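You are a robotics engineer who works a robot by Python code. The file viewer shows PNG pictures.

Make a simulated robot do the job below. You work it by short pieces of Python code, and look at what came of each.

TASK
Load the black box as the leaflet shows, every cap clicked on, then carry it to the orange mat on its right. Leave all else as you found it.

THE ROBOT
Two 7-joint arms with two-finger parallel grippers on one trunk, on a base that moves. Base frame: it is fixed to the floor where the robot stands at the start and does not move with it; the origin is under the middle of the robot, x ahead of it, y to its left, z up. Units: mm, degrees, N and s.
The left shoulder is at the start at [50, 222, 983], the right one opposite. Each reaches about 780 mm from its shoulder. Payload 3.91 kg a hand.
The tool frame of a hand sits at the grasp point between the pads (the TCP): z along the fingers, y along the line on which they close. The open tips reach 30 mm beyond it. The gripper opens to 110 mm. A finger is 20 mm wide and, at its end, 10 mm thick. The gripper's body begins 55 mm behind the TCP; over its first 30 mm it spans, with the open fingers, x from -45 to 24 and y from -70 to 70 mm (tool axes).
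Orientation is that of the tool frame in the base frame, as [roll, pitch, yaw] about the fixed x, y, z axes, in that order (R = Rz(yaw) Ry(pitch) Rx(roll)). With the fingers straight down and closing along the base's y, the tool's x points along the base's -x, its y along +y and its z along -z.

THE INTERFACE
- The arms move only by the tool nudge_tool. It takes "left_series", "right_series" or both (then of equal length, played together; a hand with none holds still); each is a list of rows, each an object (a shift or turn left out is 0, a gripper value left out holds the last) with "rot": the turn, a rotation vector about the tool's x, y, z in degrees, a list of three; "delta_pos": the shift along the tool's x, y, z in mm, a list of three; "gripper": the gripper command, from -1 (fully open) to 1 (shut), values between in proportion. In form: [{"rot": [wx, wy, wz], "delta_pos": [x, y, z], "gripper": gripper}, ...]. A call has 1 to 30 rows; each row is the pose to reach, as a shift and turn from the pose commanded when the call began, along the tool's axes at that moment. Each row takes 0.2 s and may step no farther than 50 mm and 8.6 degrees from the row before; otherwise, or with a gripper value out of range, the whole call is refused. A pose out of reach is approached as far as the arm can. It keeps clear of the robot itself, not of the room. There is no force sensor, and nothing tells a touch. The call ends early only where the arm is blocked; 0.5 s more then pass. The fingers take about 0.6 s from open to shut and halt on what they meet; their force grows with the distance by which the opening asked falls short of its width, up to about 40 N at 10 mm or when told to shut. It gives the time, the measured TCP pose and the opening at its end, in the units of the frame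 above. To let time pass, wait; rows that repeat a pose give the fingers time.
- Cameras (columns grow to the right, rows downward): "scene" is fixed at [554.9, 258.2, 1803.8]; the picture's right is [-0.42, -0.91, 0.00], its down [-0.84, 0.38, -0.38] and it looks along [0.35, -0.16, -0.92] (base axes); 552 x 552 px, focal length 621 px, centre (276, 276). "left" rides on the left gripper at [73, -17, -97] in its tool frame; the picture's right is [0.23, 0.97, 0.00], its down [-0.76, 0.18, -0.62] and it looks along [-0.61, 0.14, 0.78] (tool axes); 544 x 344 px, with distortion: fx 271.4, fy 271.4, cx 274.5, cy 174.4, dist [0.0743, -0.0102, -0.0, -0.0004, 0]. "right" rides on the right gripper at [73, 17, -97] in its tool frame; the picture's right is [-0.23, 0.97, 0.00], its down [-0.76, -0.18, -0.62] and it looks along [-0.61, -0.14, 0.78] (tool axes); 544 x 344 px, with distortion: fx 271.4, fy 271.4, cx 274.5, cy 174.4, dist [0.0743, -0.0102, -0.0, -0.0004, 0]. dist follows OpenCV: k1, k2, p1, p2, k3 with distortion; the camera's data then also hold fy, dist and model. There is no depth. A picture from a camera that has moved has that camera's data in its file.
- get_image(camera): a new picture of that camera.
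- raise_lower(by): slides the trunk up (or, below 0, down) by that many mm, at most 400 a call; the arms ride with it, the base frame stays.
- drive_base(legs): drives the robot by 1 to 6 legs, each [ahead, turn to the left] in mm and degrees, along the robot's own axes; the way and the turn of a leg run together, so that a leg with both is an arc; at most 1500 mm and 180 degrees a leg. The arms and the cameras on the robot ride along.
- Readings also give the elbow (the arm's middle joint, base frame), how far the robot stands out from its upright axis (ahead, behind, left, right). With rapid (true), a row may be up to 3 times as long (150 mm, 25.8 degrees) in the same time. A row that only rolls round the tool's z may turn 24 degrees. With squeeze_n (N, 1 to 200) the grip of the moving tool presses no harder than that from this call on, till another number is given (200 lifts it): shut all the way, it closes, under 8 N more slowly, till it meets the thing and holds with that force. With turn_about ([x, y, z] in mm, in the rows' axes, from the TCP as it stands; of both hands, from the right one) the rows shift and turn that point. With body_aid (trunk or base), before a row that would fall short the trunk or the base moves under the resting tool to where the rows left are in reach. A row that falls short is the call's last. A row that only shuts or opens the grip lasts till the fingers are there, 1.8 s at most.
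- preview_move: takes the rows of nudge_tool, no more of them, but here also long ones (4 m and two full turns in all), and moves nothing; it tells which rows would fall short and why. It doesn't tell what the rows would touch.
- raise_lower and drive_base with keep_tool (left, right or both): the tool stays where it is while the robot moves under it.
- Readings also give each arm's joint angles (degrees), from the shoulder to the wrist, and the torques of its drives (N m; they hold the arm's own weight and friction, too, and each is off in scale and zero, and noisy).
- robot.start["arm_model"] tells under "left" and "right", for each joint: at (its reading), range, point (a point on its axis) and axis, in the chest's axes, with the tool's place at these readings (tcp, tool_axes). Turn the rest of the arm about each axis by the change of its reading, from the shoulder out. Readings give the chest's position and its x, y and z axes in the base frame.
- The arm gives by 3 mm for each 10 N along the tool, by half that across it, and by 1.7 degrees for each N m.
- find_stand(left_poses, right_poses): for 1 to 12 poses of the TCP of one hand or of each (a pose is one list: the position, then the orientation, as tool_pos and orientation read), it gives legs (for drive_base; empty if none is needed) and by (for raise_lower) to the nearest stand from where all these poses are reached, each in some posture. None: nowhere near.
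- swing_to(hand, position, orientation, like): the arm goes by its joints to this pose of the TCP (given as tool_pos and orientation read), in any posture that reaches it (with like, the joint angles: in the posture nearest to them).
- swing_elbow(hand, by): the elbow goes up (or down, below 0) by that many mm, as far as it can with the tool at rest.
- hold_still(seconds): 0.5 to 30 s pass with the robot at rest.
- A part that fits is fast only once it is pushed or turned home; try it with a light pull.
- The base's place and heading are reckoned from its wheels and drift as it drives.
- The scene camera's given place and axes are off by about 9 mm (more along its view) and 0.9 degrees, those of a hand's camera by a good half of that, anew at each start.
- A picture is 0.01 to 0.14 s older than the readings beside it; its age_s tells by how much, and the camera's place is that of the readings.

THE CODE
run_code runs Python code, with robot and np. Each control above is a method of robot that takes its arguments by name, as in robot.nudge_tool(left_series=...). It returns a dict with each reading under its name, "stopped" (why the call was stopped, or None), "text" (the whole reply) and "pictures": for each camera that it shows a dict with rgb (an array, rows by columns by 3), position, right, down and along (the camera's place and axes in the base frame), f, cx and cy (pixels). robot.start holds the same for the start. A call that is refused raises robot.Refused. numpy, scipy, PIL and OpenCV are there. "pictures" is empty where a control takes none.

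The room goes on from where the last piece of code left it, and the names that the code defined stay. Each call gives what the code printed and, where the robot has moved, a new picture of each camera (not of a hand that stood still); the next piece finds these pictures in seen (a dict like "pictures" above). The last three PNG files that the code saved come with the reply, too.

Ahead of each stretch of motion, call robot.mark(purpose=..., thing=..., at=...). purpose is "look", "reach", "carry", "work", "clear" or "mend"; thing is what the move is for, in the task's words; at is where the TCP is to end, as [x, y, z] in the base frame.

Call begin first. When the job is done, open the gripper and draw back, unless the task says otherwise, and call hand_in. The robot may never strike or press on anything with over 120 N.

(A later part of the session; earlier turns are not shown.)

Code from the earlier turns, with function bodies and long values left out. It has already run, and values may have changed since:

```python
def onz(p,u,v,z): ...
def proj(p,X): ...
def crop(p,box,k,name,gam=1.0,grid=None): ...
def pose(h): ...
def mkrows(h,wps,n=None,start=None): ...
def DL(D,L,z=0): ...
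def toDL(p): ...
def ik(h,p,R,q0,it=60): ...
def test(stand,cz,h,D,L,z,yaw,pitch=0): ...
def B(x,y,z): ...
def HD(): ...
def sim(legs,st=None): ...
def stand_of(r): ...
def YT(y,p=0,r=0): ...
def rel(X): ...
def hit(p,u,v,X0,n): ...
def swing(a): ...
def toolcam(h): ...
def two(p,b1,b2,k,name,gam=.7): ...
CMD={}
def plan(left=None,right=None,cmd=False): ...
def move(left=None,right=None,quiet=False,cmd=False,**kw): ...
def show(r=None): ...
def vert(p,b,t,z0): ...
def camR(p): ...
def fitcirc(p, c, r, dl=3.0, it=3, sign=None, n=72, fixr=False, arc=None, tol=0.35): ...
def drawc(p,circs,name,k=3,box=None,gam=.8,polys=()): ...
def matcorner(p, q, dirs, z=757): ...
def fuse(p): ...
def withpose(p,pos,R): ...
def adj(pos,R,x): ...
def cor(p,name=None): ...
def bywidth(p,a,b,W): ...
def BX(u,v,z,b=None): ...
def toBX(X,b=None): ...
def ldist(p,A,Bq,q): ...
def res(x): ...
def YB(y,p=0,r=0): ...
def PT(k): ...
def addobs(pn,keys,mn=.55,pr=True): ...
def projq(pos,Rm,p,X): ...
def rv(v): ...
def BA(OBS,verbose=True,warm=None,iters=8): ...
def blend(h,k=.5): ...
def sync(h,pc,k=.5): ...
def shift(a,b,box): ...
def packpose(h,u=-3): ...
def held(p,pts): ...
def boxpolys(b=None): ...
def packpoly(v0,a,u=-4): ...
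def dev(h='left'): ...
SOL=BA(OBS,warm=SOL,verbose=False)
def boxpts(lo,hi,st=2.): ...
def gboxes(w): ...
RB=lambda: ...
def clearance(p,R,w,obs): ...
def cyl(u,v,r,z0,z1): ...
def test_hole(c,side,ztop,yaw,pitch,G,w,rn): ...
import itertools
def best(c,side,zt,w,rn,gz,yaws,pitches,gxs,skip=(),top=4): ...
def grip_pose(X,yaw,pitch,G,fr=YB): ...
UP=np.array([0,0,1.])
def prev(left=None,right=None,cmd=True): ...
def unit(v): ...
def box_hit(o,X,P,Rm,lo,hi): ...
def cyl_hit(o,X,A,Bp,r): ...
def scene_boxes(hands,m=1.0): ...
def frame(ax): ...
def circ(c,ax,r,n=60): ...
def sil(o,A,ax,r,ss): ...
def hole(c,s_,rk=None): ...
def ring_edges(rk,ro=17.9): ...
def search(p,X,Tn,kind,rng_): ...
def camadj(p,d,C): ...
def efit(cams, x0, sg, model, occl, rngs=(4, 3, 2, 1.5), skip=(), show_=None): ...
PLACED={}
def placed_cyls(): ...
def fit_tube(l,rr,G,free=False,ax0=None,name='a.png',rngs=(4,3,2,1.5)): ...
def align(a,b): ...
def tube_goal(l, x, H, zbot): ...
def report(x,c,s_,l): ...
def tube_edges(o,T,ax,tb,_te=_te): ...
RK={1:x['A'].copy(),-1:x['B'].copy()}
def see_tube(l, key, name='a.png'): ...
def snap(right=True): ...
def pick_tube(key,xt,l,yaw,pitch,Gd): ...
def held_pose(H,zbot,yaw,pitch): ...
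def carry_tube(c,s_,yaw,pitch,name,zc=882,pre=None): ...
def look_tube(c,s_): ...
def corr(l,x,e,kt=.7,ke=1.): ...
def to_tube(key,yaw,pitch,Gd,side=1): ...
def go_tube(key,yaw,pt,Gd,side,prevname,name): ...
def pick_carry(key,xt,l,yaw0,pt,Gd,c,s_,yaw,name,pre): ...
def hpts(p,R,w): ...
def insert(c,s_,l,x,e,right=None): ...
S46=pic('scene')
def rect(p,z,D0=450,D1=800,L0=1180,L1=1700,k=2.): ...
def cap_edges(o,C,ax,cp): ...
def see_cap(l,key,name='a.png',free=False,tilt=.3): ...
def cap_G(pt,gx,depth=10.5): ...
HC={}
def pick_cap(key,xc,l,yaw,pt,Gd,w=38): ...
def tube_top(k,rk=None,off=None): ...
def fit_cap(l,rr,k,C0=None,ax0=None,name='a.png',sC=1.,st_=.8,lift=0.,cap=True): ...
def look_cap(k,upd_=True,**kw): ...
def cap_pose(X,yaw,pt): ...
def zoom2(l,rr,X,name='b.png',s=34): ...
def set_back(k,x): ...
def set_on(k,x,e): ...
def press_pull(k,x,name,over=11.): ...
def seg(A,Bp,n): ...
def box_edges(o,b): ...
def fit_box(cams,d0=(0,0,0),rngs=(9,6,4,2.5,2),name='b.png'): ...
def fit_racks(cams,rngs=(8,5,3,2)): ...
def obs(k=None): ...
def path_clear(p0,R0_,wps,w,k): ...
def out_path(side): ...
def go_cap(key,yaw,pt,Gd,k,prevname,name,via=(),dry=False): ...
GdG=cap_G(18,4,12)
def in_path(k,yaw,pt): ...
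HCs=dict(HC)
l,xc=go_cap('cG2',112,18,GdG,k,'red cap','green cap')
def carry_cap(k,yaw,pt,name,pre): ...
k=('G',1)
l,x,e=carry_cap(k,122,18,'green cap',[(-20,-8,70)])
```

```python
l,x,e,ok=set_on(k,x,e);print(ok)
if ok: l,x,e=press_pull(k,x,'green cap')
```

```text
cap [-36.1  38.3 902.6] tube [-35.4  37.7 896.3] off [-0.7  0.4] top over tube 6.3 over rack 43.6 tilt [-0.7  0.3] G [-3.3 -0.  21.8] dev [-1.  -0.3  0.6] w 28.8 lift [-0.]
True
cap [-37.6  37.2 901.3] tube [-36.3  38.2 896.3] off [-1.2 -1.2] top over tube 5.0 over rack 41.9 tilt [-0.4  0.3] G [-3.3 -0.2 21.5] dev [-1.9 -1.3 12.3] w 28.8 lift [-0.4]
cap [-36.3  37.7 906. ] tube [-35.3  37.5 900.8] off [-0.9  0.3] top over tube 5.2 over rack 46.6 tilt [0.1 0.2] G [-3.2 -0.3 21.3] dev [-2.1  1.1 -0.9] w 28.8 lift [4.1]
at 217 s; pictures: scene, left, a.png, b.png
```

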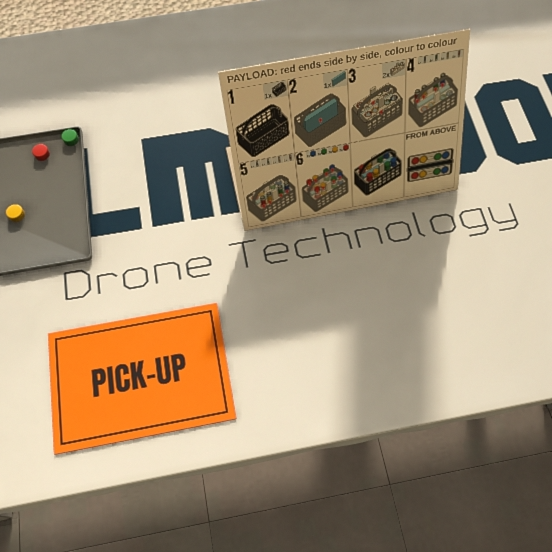

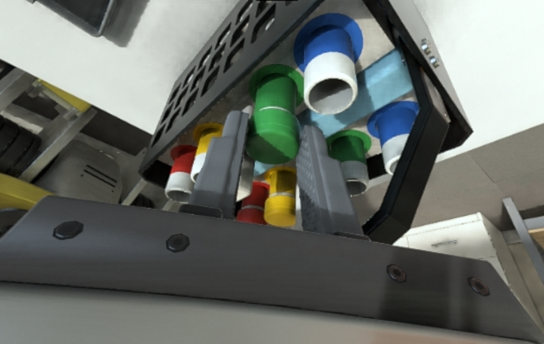

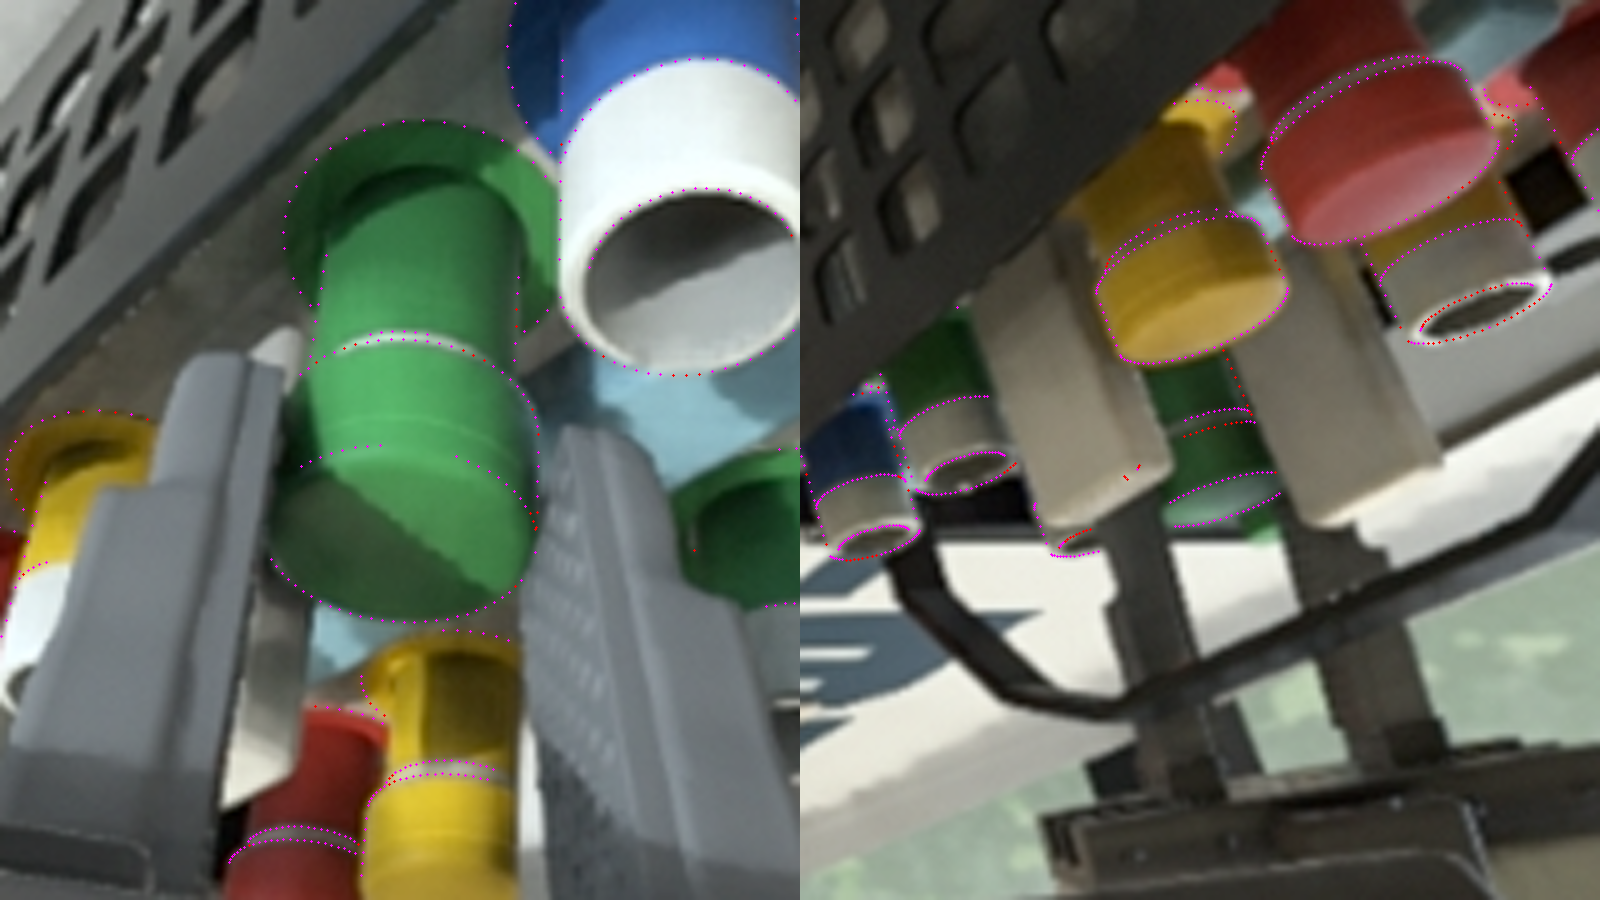

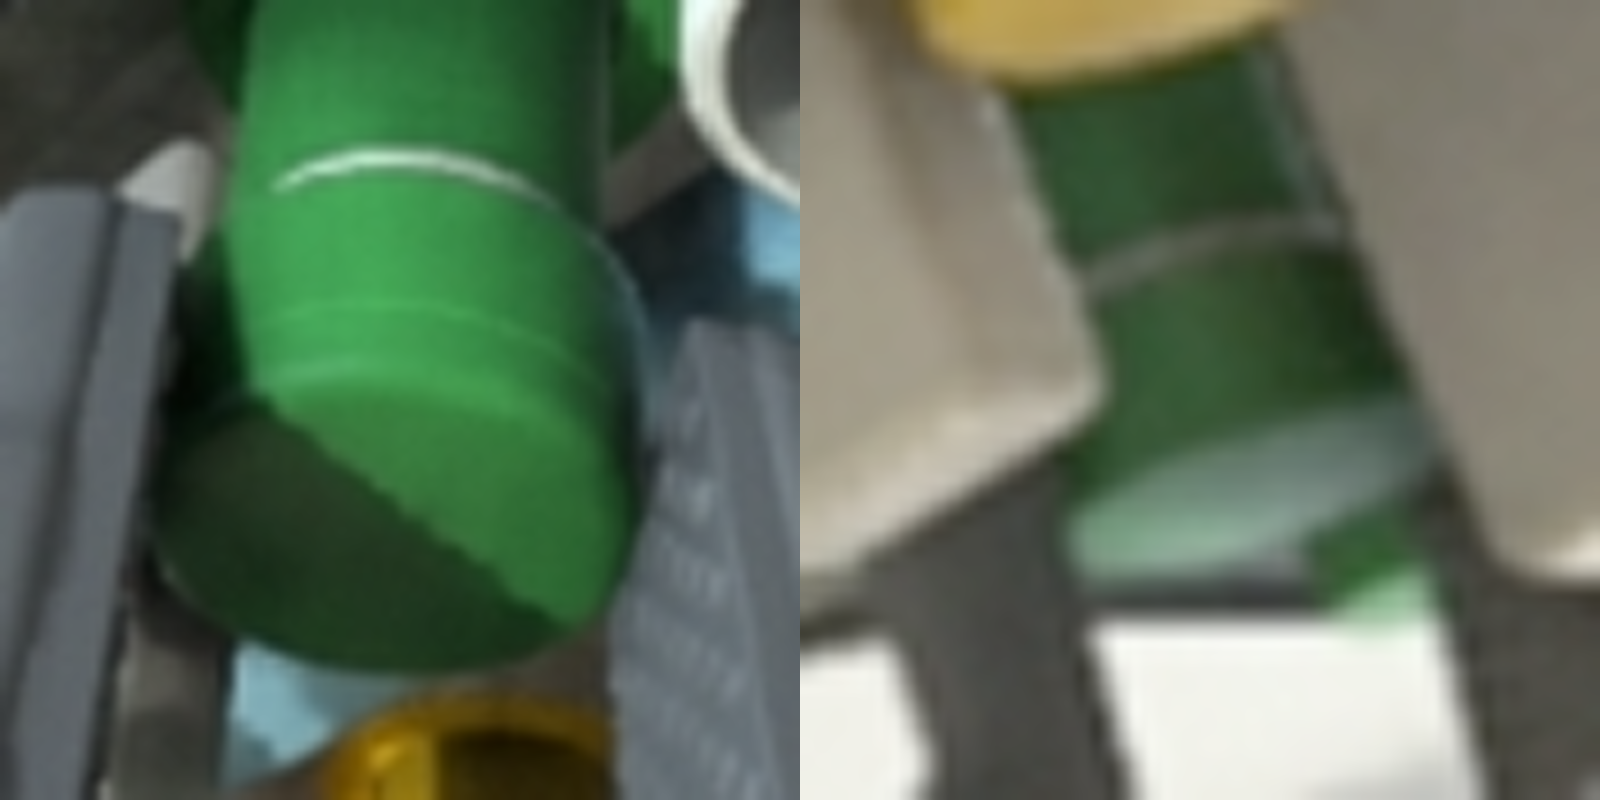

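```python
set_back(k,x)
GdB=cap_G(18,4.5,12.3)
l,xc=go_cap('cB2',136,18,GdB,k,'green cap','blue cap')
if l is not None: l=pick_cap('cB2',xc,l,136,18,GdB)
if l is not None:
    k=('B',1);l,x,e=carry_cap(k,136,18,'blue cap',[(-20,-8,70)])
```

```text
set back, dev [-1.5  1.1  1.2]
way out {'handle': (6.5, 919), 'tab': (6.5, 919), 'rim': (14.2, 919), 'nb': (5.6, 919)}
t 221.2 stopped None chest [1291.1, 1085.4, 1097.7]
  left DL [ 679.5 1555.4  805.1] yaw 133.5 pitch 17.8 roll 0.0 w 43.6 dev [-0.   0.2  1.2] q [95.0, 97.0, -117.0, 112.0, -80.0, 73.0, 76.0]
  right DL [  67.2 1670.7 1010.4] yaw -67.0 pitch 31.0 roll -0.2 w 7.0 dev [-0.4  0.1  0.4] q [108.0, 72.0, -92.0, 128.0, -84.0, 68.0, -167.0]
cB2 at [ 673.9 1563.2  769.7] map [ 671.9 1563.2  768.6] tilt [-0.3  0.3] in tool [ 2.2 -0.9 36.2]  
cB2 at [ 673.1 1563.6  769. ] map [ 671.9 1563.2  768.6] tilt [-0.3  0.3] in tool [-4.5 -0.2 21.7]  
dev [-0.9  1.   1.2]
cB2 at [ 673.1 1563.7  769. ] map [ 671.9 1563.2  768.6] tilt [-1.1  1. ] in tool [-4.6 -0.1 21.7]  
w 28.3
way in {'handle': (5.8, 941), 'tab': (35.7, 941), 'rim': (14.0, 919), 'nb': (5.1, 924)}
t 225.5 stopped None chest [1290.9, 1085.4, 1101.0]
  left DL [ 372.2 1464.6  935. ] yaw 134.0 pitch 17.8 roll 0.0 w 28.3 dev [-1.1 -1.  -0.1] q [103.0, 41.0, -107.0, 89.0, -63.0, 76.0, 108.0]
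  right DL [  67.2 1670.8 1010.3] yaw -67.0 pitch 31.0 roll -0.3 w 7.0 dev [-0.3  0.2  0.3] q [109.0, 72.0, -95.0, 129.0, -84.0, 66.0, -167.0]
racks [ -1.7  38.6  -0.2 858. ] [ -3.  -34.6   0.6 858.5] were [ -1.5  37.7  -0.2 858.1] [ -2.4 -34.7   0.2 858.7]
cap [-75.2  38.7 915.5] tube [-73.6  38.4 894.6] off [-1.4 -0. ] top over tube 20.9 over rack 57.1 tilt [-0.9  1. ] G [-4.4 -0.1 21.4] dev [-1.3 -0.7 -0.1] w 28.3 lift [-1.1]
at 226 s; pictures: scene, left, a.png
```

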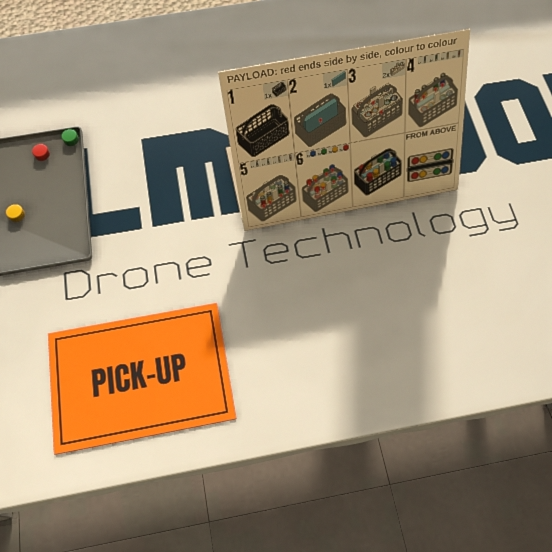

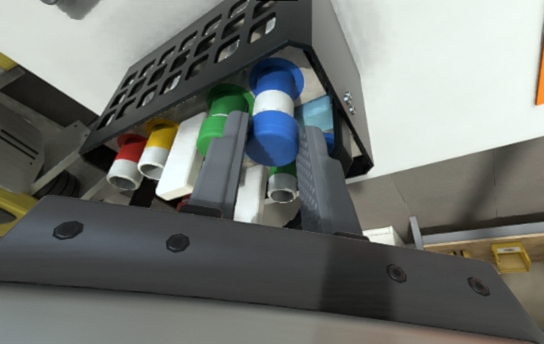

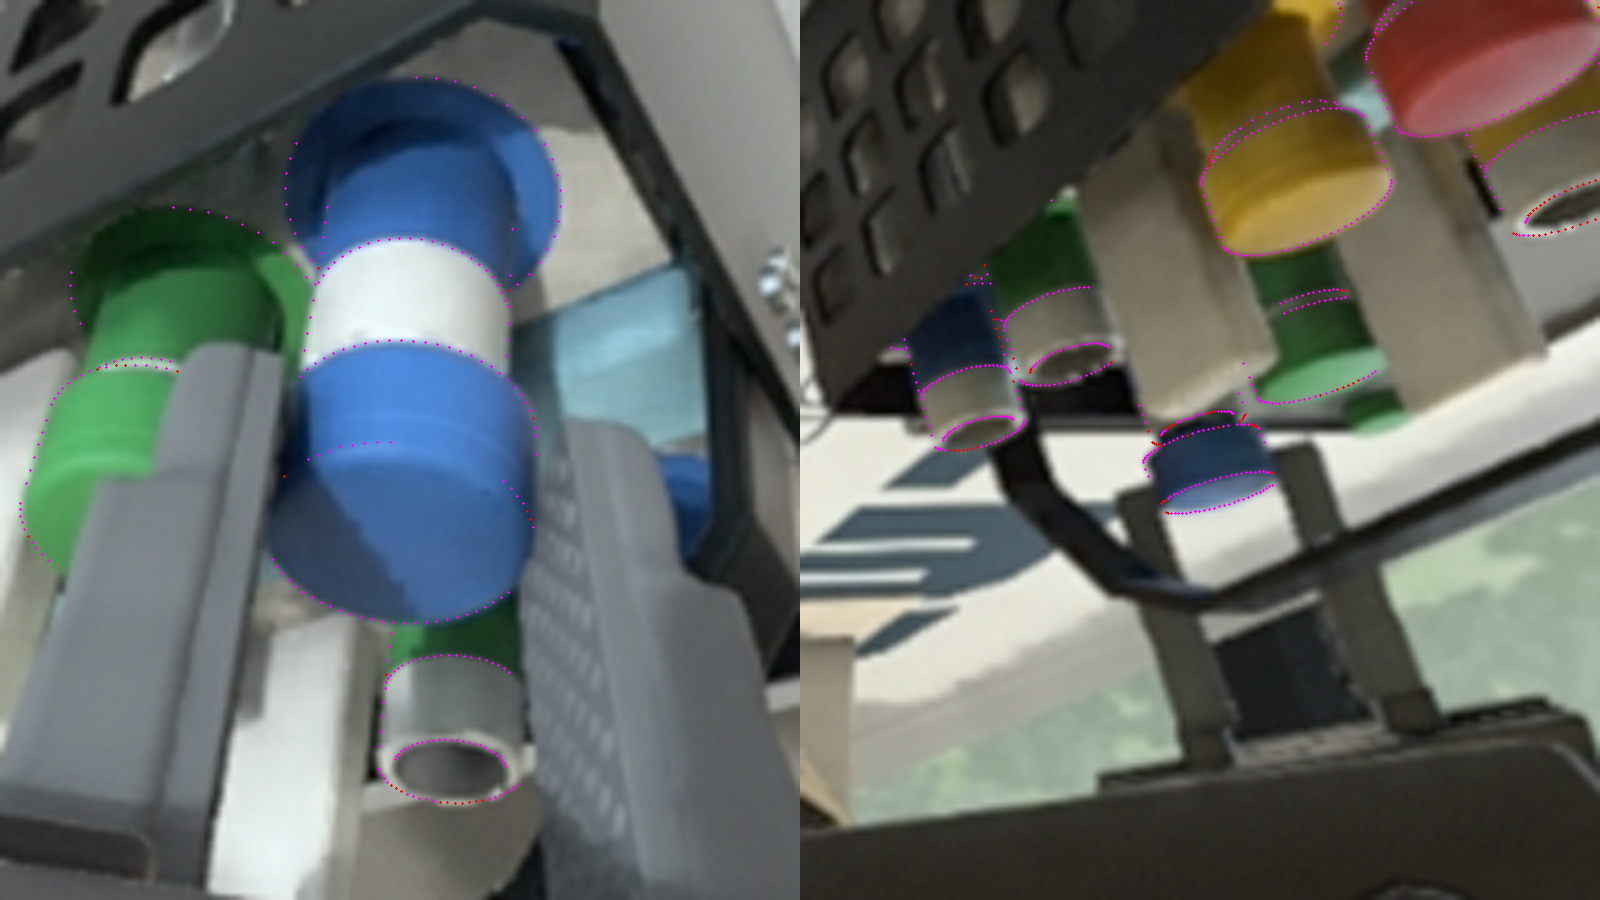

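```python
e=np.array(BX(-1.1,-.3,0))-BX(0,0,0)
l,x,e,ok=set_on(k,x,e);print(ok)
if ok: l,x,e=press_pull(k,x,'blue cap')
```

```text
cap [-74.3  38.9 902.7] tube [-73.5  38.5 896.5] off [-0.7 -0. ] top over tube 6.1 over rack 43.3 tilt [-1.3  0.8] G [-4.3  0.  21.3] dev [-0.7 -1.4  0.8] w 28.3 lift [-0.1]
True
cap [-75.1  36.5 900. ] tube [-73.3  37.4 896.1] off [-1.7 -1.3] top over tube 3.9 over rack 41.4 tilt [-1.1  0.5] G [-4.5  0.1 21.3] dev [-3.2 -1.7 11.1] w 28.3 lift [0.2]
cap [-73.7  37.5 904.7] tube [-73.6  38.  900.6] off [ 0.  -0.7] top over tube 4.1 over rack 45.8 tilt [-0.4  0.7] G [-4.4  0.  21.2] dev [-1.5 -0.1 -2.3] w 28.3 lift [4.4]
at 228 s; pictures: scene, left, a.png, b.png
```

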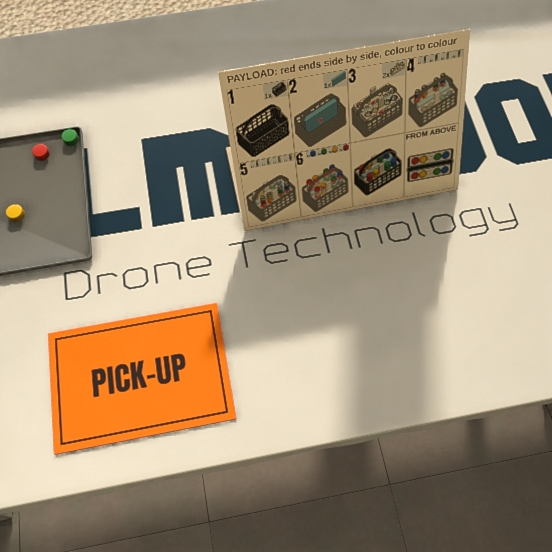

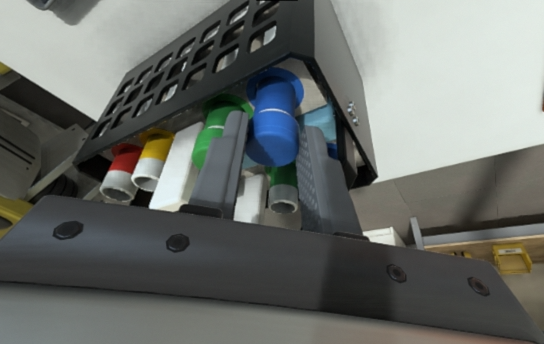

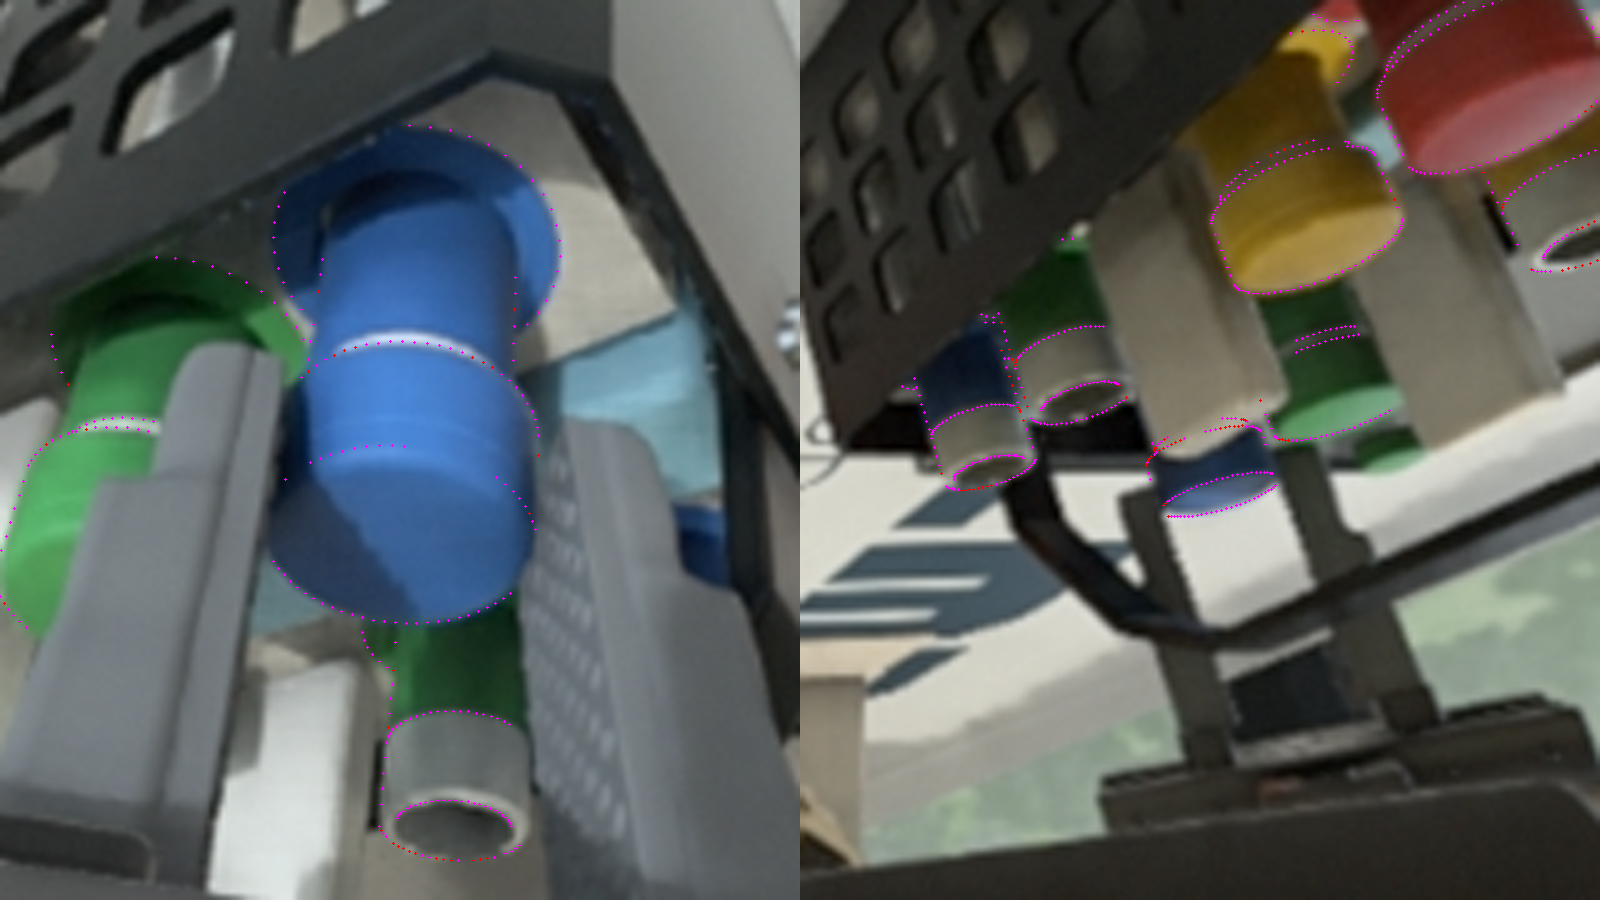

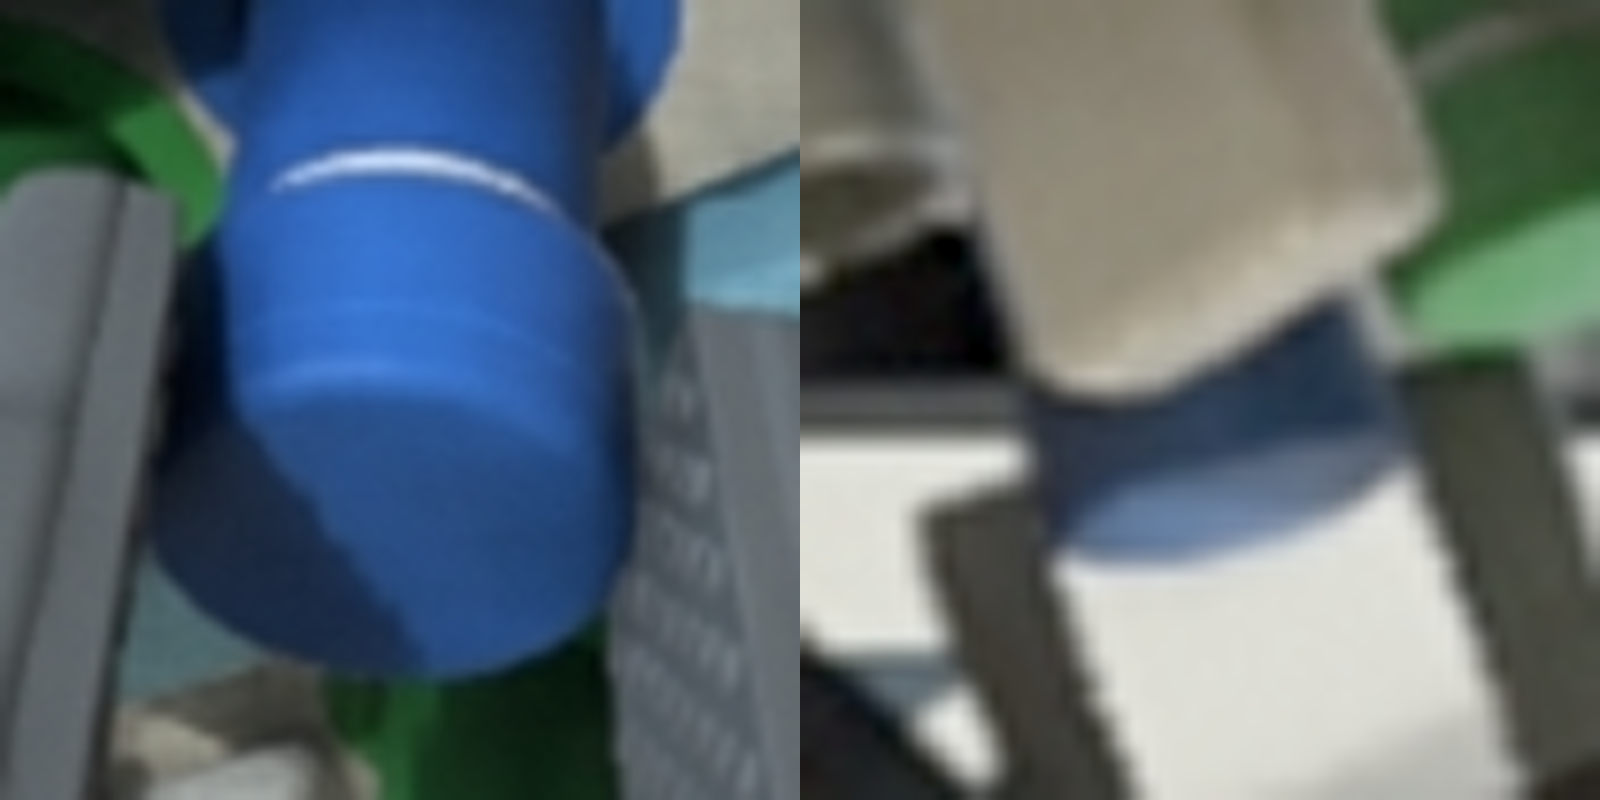

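```python
set_back(k,x)
l,rr=snap();b,d,sd,st=fit_box([l,rr],rngs=(5,3,2));print(d.round(1),st)
def opt(kk,yaws,pts,gxs,extra=None,top=5):
    sv=dict(PLACED);HCs=dict(HC)
    if extra: PLACED[extra]=dict(z=900.6,r=14.7)
    o=obs(kk);res=[]
    for yaw,pt,gx in itertools.product(yaws,pts,gxs):
        p,R=grip_pose(tube_top(kk)+4.3*UP,yaw,pt,cap_G(pt,gx,12))
        a=clearance(p,R,33,o);b_=clearance(p+22*UP,R,29,o);r={n:min(a[n],b_[n]) for n in a};res.append((min(r.values()),yaw,pt,gx,r))
    res.sort(key=lambda t:-t[0]);PLACED.update(sv)
    for r in res[:top]: print(kk,extra,r)
opt(('G',-1),(50,54,58,62),(18,21,24),(3,4,5),top=4)
opt(('B',-1),(38,42,46),(18,21,24),(3.5,4.5,5.5),extra=('G',-1),top=4)
opt(('G',-1),(54,58,62),(18,21,24),(2,3,4),extra=('B',-1),top=3)
```

```text
set back, dev [-2.  -1.5  0.3]
[ 0.9 -0.4 -0. ] [{'end': (21, 0.11), 'side': (34, 0.05)}, {'end': (16, 0.25), 'handle': (61, 0.42), 'side': (30, 0.06)}]
('G', -1) None (3.7, 54, 24, 4, {'handle': 3.7, 'tab': 4.5, 'rim': 14.8, 'nb': 4.7})
('G', -1) None (3.7, 54, 24, 5, {'handle': 4.1, 'tab': 5.6, 'rim': 14.7, 'nb': 3.7})
('G', -1) None (3.5, 54, 21, 5, {'handle': 3.5, 'tab': 5.6, 'rim': 14.7, 'nb': 3.9})
('G', -1) None (3.3, 50, 18, 4, {'handle': 3.3, 'tab': 3.5, 'rim': 14.7, 'nb': 3.4})
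('B', -1) ('G', -1) (3.7, 42, 21, 5.5, {'handle': 3.7, 'tab': 34.1, 'rim': 14.9, 'nb': 4.1})
('B', -1) ('G', -1) (3.7, 42, 24, 5.5, {'handle': 3.7, 'tab': 34.1, 'rim': 14.9, 'nb': 4.3})
('B', -1) ('G', -1) (3.4, 42, 18, 5.5, {'handle': 3.4, 'tab': 34.2, 'rim': 14.8, 'nb': 4.2})
('B', -1) ('G', -1) (3.0, 42, 24, 4.5, {'handle': 3.0, 'tab': 33.3, 'rim': 15.1, 'nb': 3.2})
('G', -1) ('B', -1) (2.3, 54, 24, 2, {'handle': 2.6, 'tab': 2.3, 'rim': 14.9, 'nb': 2.3})
('G', -1) ('B', -1) (2.2, 58, 24, 3, {'handle': 2.2, 'tab': 4.5, 'rim': 14.7, 'nb': 2.7})
('G', -1) ('B', -1) (1.9, 54, 21, 2, {'handle': 1.9, 'tab': 2.5, 'rim': 14.8, 'nb': 2.7})
at 229 s; pictures: scene, left, b.png
```

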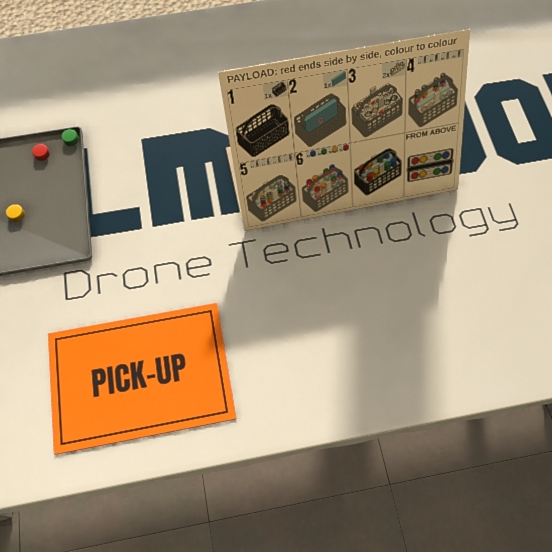

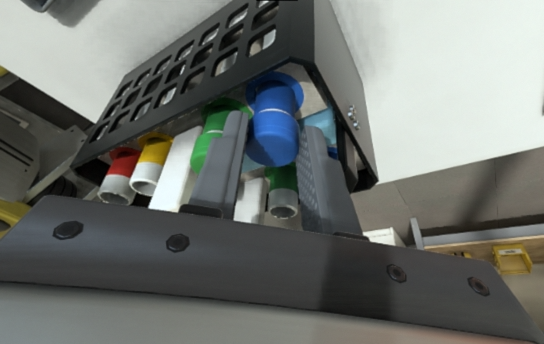

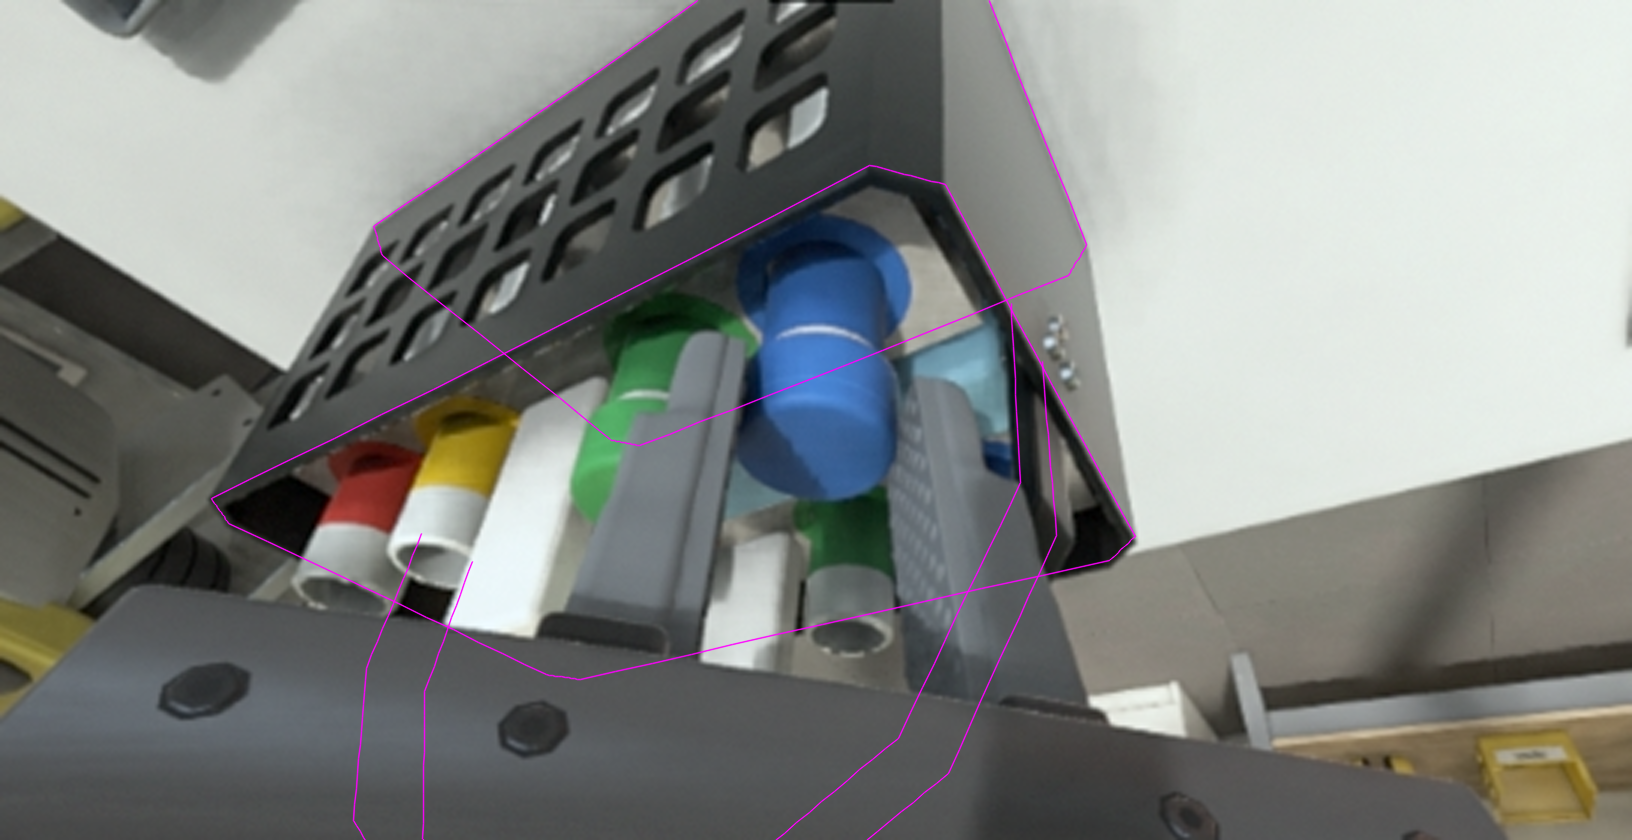

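```python
GdG2=cap_G(21,4.7,12.3);print(GdG2)
l,xc=go_cap('cG1',-44,21,GdG2,k,'blue cap','green cap',via=[(575,1345,935,46,20)])
if l is not None: drawc(l,[],'b.png',3)
```

```text
(np.float64(-4.7), 0, np.float64(22.467717893285155))
way out {'handle': (7.6, 920), 'tab': (33.2, 920), 'rim': (14.4, 920), 'nb': (4.0, 920)}
28 left hand would fall short: row 26 (row 26: joint 4 at its end (1 is at the shoulder); short by 16.0 mm and 320.0 degrees; another posture of the arm reaches the last pose; with body_aid the robot looks for a place from which the rows are in reach)
at 229 s; pictures: scene
```

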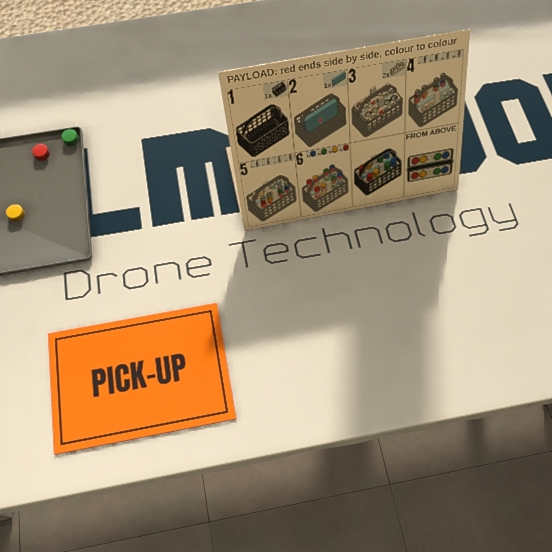

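```python
_mk=mkrows
def mkrows(h,wps,n=None,start=None,_mk=_mk):
    rows=_mk(h,wps,n,start);last=np.zeros(3)
    for r_ in rows:
        v=np.array(r_['rot']);a=np.linalg.norm(v)
        if a>1:
            v2=v*(1-360/a)
            if np.linalg.norm(v2-last)<np.linalg.norm(v-last): v=v2
        r_['rot']=[float(t) for t in v];last=v
    return rows
l,xc=go_cap('cG1',-40,21,GdG2,k,'blue cap','green cap',via=[(575,1345,935,48,20)])
if l is not None: drawc(l,[],'b.png',3)
```

```text
way out {'handle': (7.6, 920), 'tab': (33.2, 920), 'rim': (14.4, 920), 'nb': (4.0, 920)}
t 235.6 stopped None chest [1290.6, 1086.0, 1098.3]
  left DL [ 727.5 1235.9  801.5] yaw -42.0 pitch 20.8 roll -0.2 w 44.3 dev [-1.7 -0.2 -2.4] q [82.0, 46.0, -109.0, 35.0, -92.0, 62.0, -116.0]
  right DL [  66.  1670.4 1010.2] yaw -67.1 pitch 31.0 roll -0.3 w 7.0 dev [-1.5 -0.2  0.2] q [110.0, 72.0, -95.0, 128.0, -83.0, 67.0, -167.0]
cG1 at [ 736.9 1228.4  769.1] map [ 738.4 1227.8  768.6] tilt [-0.2  0.2] in tool [ 0.1  0.7 34.9]
at 236 s; pictures: scene, left, a.png, b.png
```

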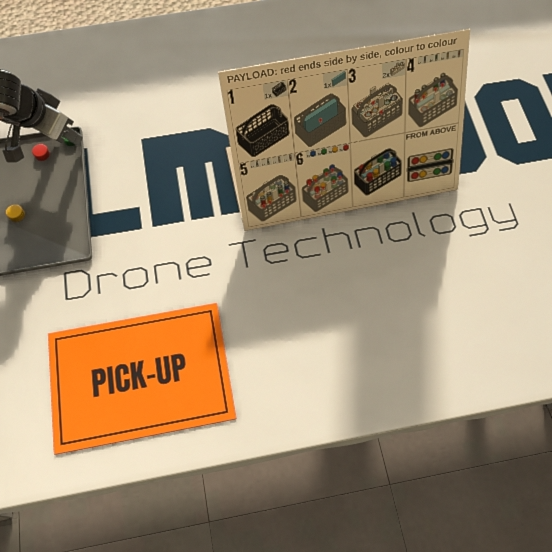

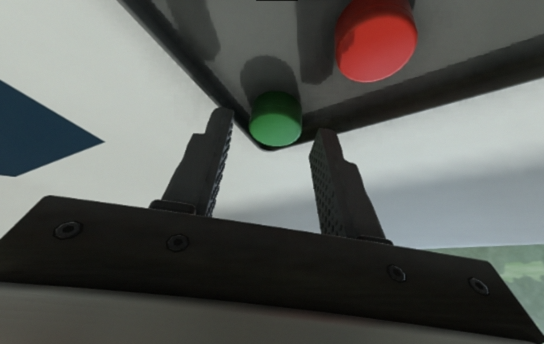

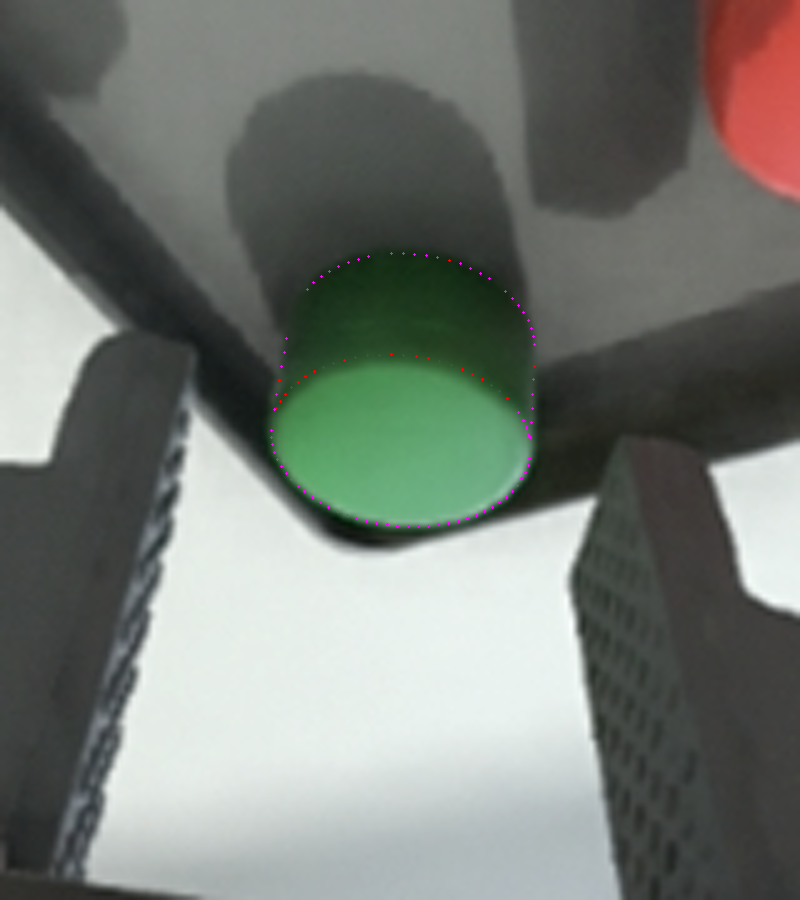

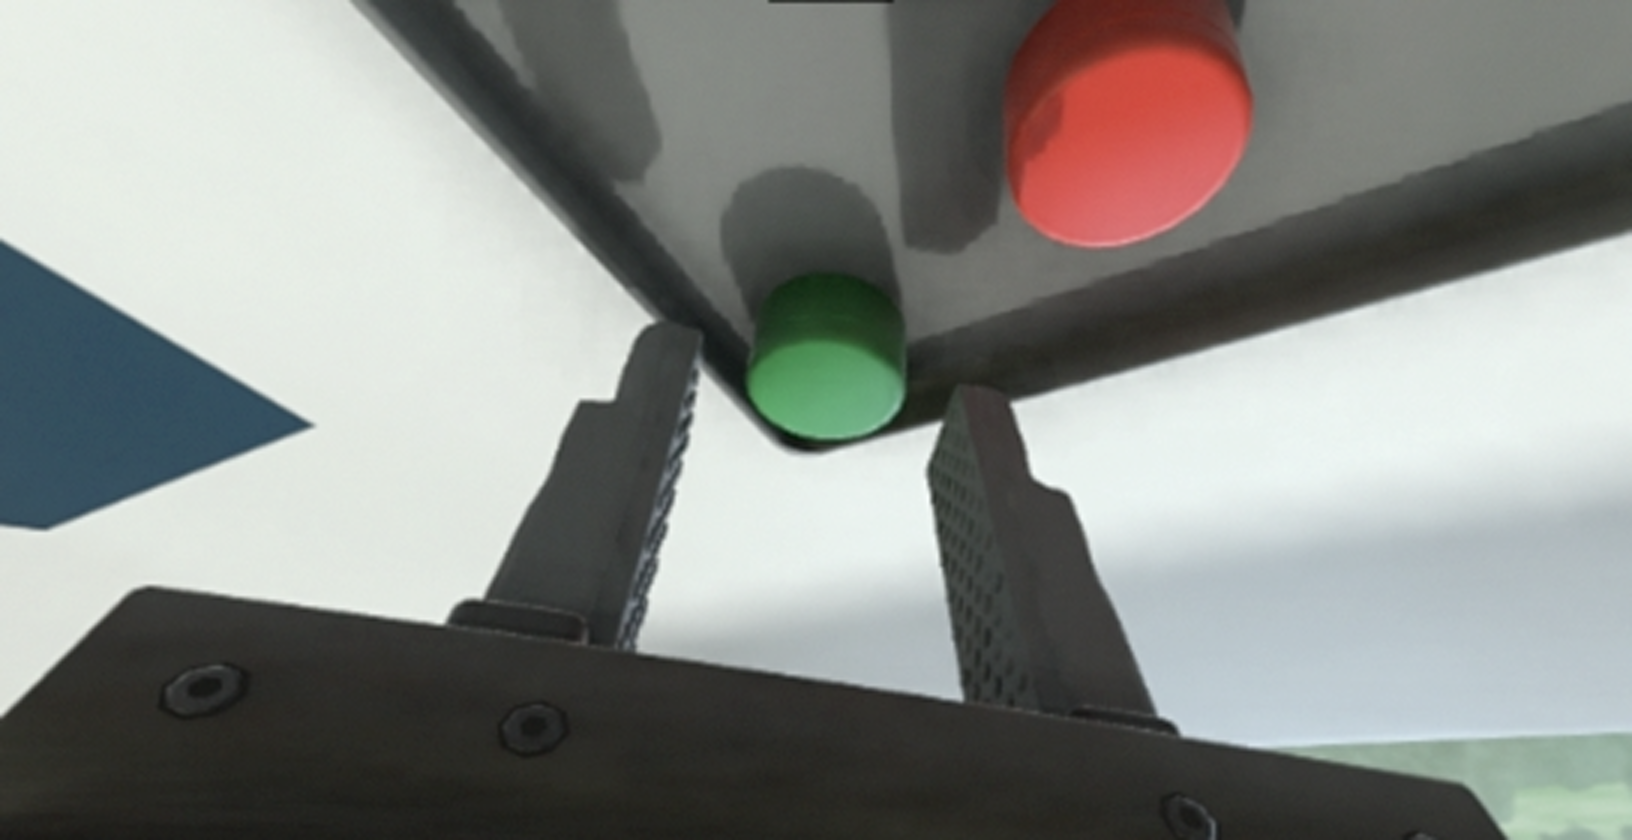

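```python
Lc4=l
for z in(758,760,762,764,766):
    print(z,[toDL(onz(l,u/3-.33,v/3-.33,z))[:2].round(1).tolist() for u,v in((1632,230),(1250,334),(900,432),(352,0),(600,265),(770,440))])
l13=cor('L13');print('L13 cam',toDL(l13['position']))
q=proj(l13,DL(763,1430,768))[0];crop(l13,(int(q[0])-30,max(0,int(q[1])-20),int(q[0])+30,int(q[1])+20),12,'b.png',grid=5);print(q)
s=cor(S46,'S46');print('scene cam',toDL(s['position'])+[43,-12.6,0]);crop(S46,(40,110,110,180),12,'a.png',grid=5)
xr=see_cap(l,'cR2','c.png')
```

```text
758 [[768.2, 1346.2], [767.0, 1297.8], [766.5, 1229.3], [654.8, 1203.0], [701.7, 1201.5], [757.0, 1201.0]]
760 [[765.9, 1345.3], [764.7, 1297.8], [764.3, 1230.5], [654.5, 1204.7], [700.6, 1203.2], [754.9, 1202.7]]
762 [[763.6, 1344.4], [762.4, 1297.8], [762.0, 1231.7], [654.2, 1206.4], [699.4, 1204.9], [752.8, 1204.4]]
764 [[761.3, 1343.5], [760.1, 1297.7], [759.7, 1232.9], [653.9, 1208.0], [698.3, 1206.6], [750.7, 1206.1]]
766 [[759.0, 1342.6], [757.8, 1297.7], [757.4, 1234.1], [653.6, 1209.7], [697.2, 1208.2], [748.6, 1207.8]]
L13 cam [ 591.  1295.1 1173.9]
[118.9  25.1]
scene cam [ -78.7  972.3 1789.5]
cR2 at [ 714.8 1287.3  767.6] map [ 714.7 1287.   768.6] tilt [-0.4  0.2] in tool [52.8 29.7 16.4]
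at 236 s; pictures: b.png, a.png, c.png
```

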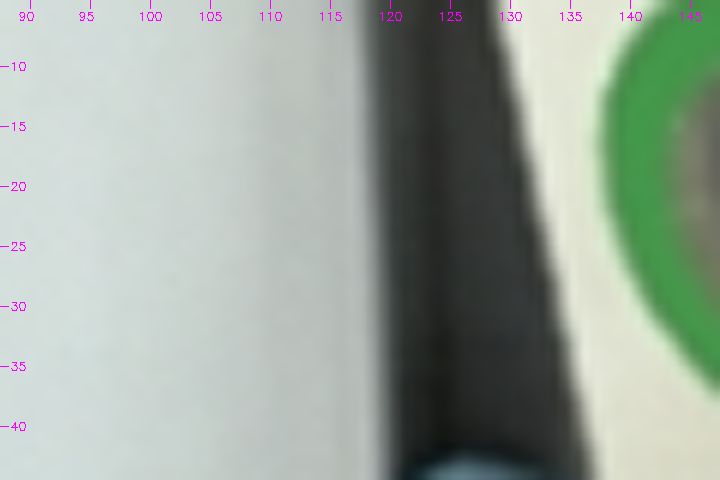

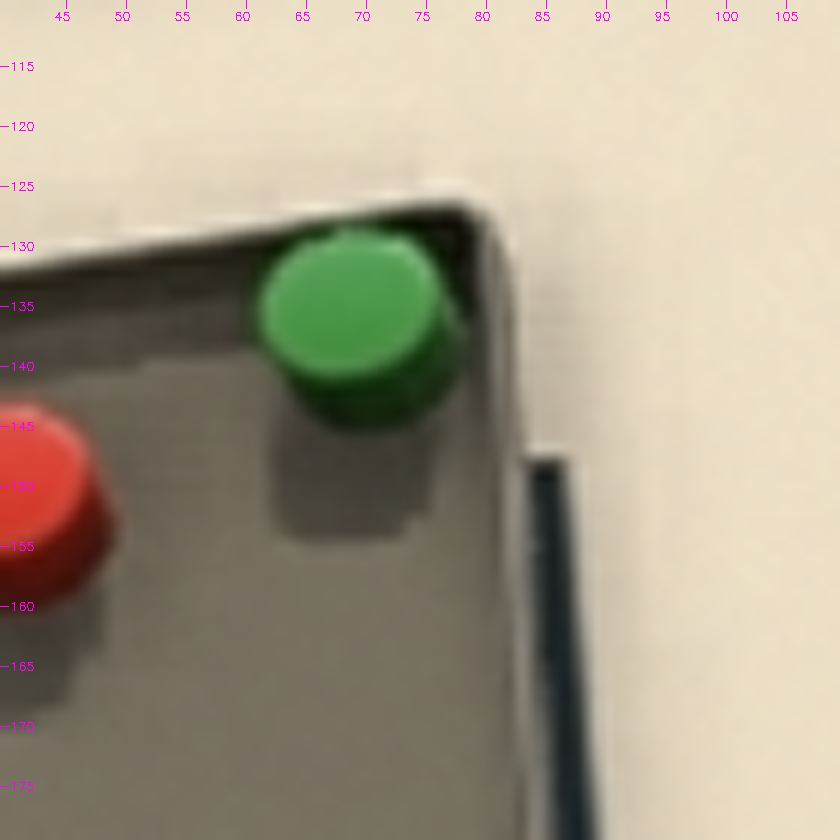

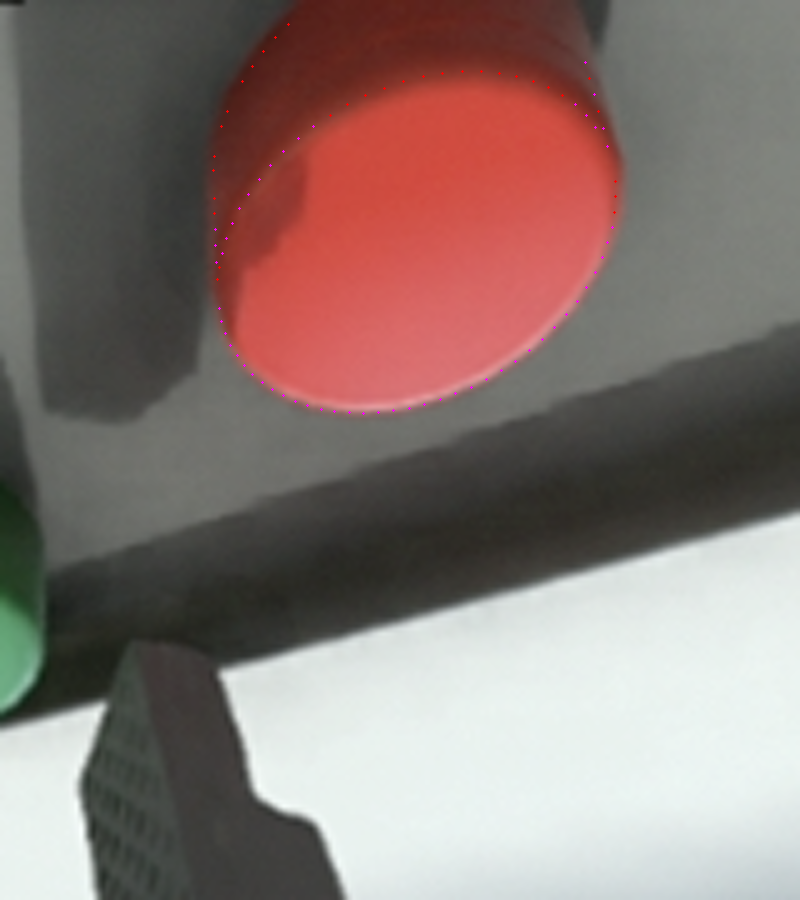

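```python
SOL['cR2']=(PT('cR2')*.5+xr['C']*.5)[:2];SOL['cG1']=(PT('cG1')*.4+xc['C']*.6)[:2]
GdG2=cap_G(21,4.5,12.0)
l=pick_cap('cG1',xc,l,-43,21,GdG2,w=36)
if l is not None:
    k=('G',-1);l,x,e=carry_cap(k,54,21,'green cap',[(-45,45,80,-22,21)])
```

```text
cG1 at [ 738.4 1227.8  769.3] map [ 737.5 1228.2  768.6] tilt [-0. -0.] in tool [-4.4  0.2 23.3]  
dev [ 1.6 -1.2  1.5]
cG1 at [ 737.7 1226.5  768.5] map [ 737.5 1228.2  768.6] tilt [-1.8  1.2] in tool [-5.5  0.2 25.8]  
w 28.6
way in {'handle': (3.6, 945), 'tab': (7.1, 943), 'rim': (17.4, 923), 'nb': (3.4, 923)}
t 241.4 stopped None chest [1290.4, 1086.1, 1104.0]
  left DL [ 285.5 1499.8  935.7] yaw 51.7 pitch 21.1 roll -0.2 w 28.6 dev [ 0.6 -2.4 -2.8] q [101.0, 10.0, -108.0, 63.0, -61.0, 98.0, 34.0]
  right DL [  66.1 1670.3 1010.2] yaw -67.1 pitch 31.0 roll -0.3 w 7.0 dev [-1.4 -0.3  0.2] q [109.0, 72.0, -95.0, 129.0, -84.0, 66.0, -167.0]
racks [ -1.4  38.   -0.3 859.2] [ -3.6 -35.5   0.3 859.4] were [ -1.7  38.4  -0.1 858.2] [ -3.  -34.4   0.3 858.6]
cap [-40.5 -34.7 914.4] tube [-36.8 -35.9 896.1] off [-3.9  1.4] top over tube 18.3 over rack 55.2 tilt [ 0.3 -0.6] G [-3.7 -0.  24.4] dev [ 0.1 -2.4 -2.8] w 28.6 lift [-0.4]
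at 241 s; pictures: scene, left, a.png
```

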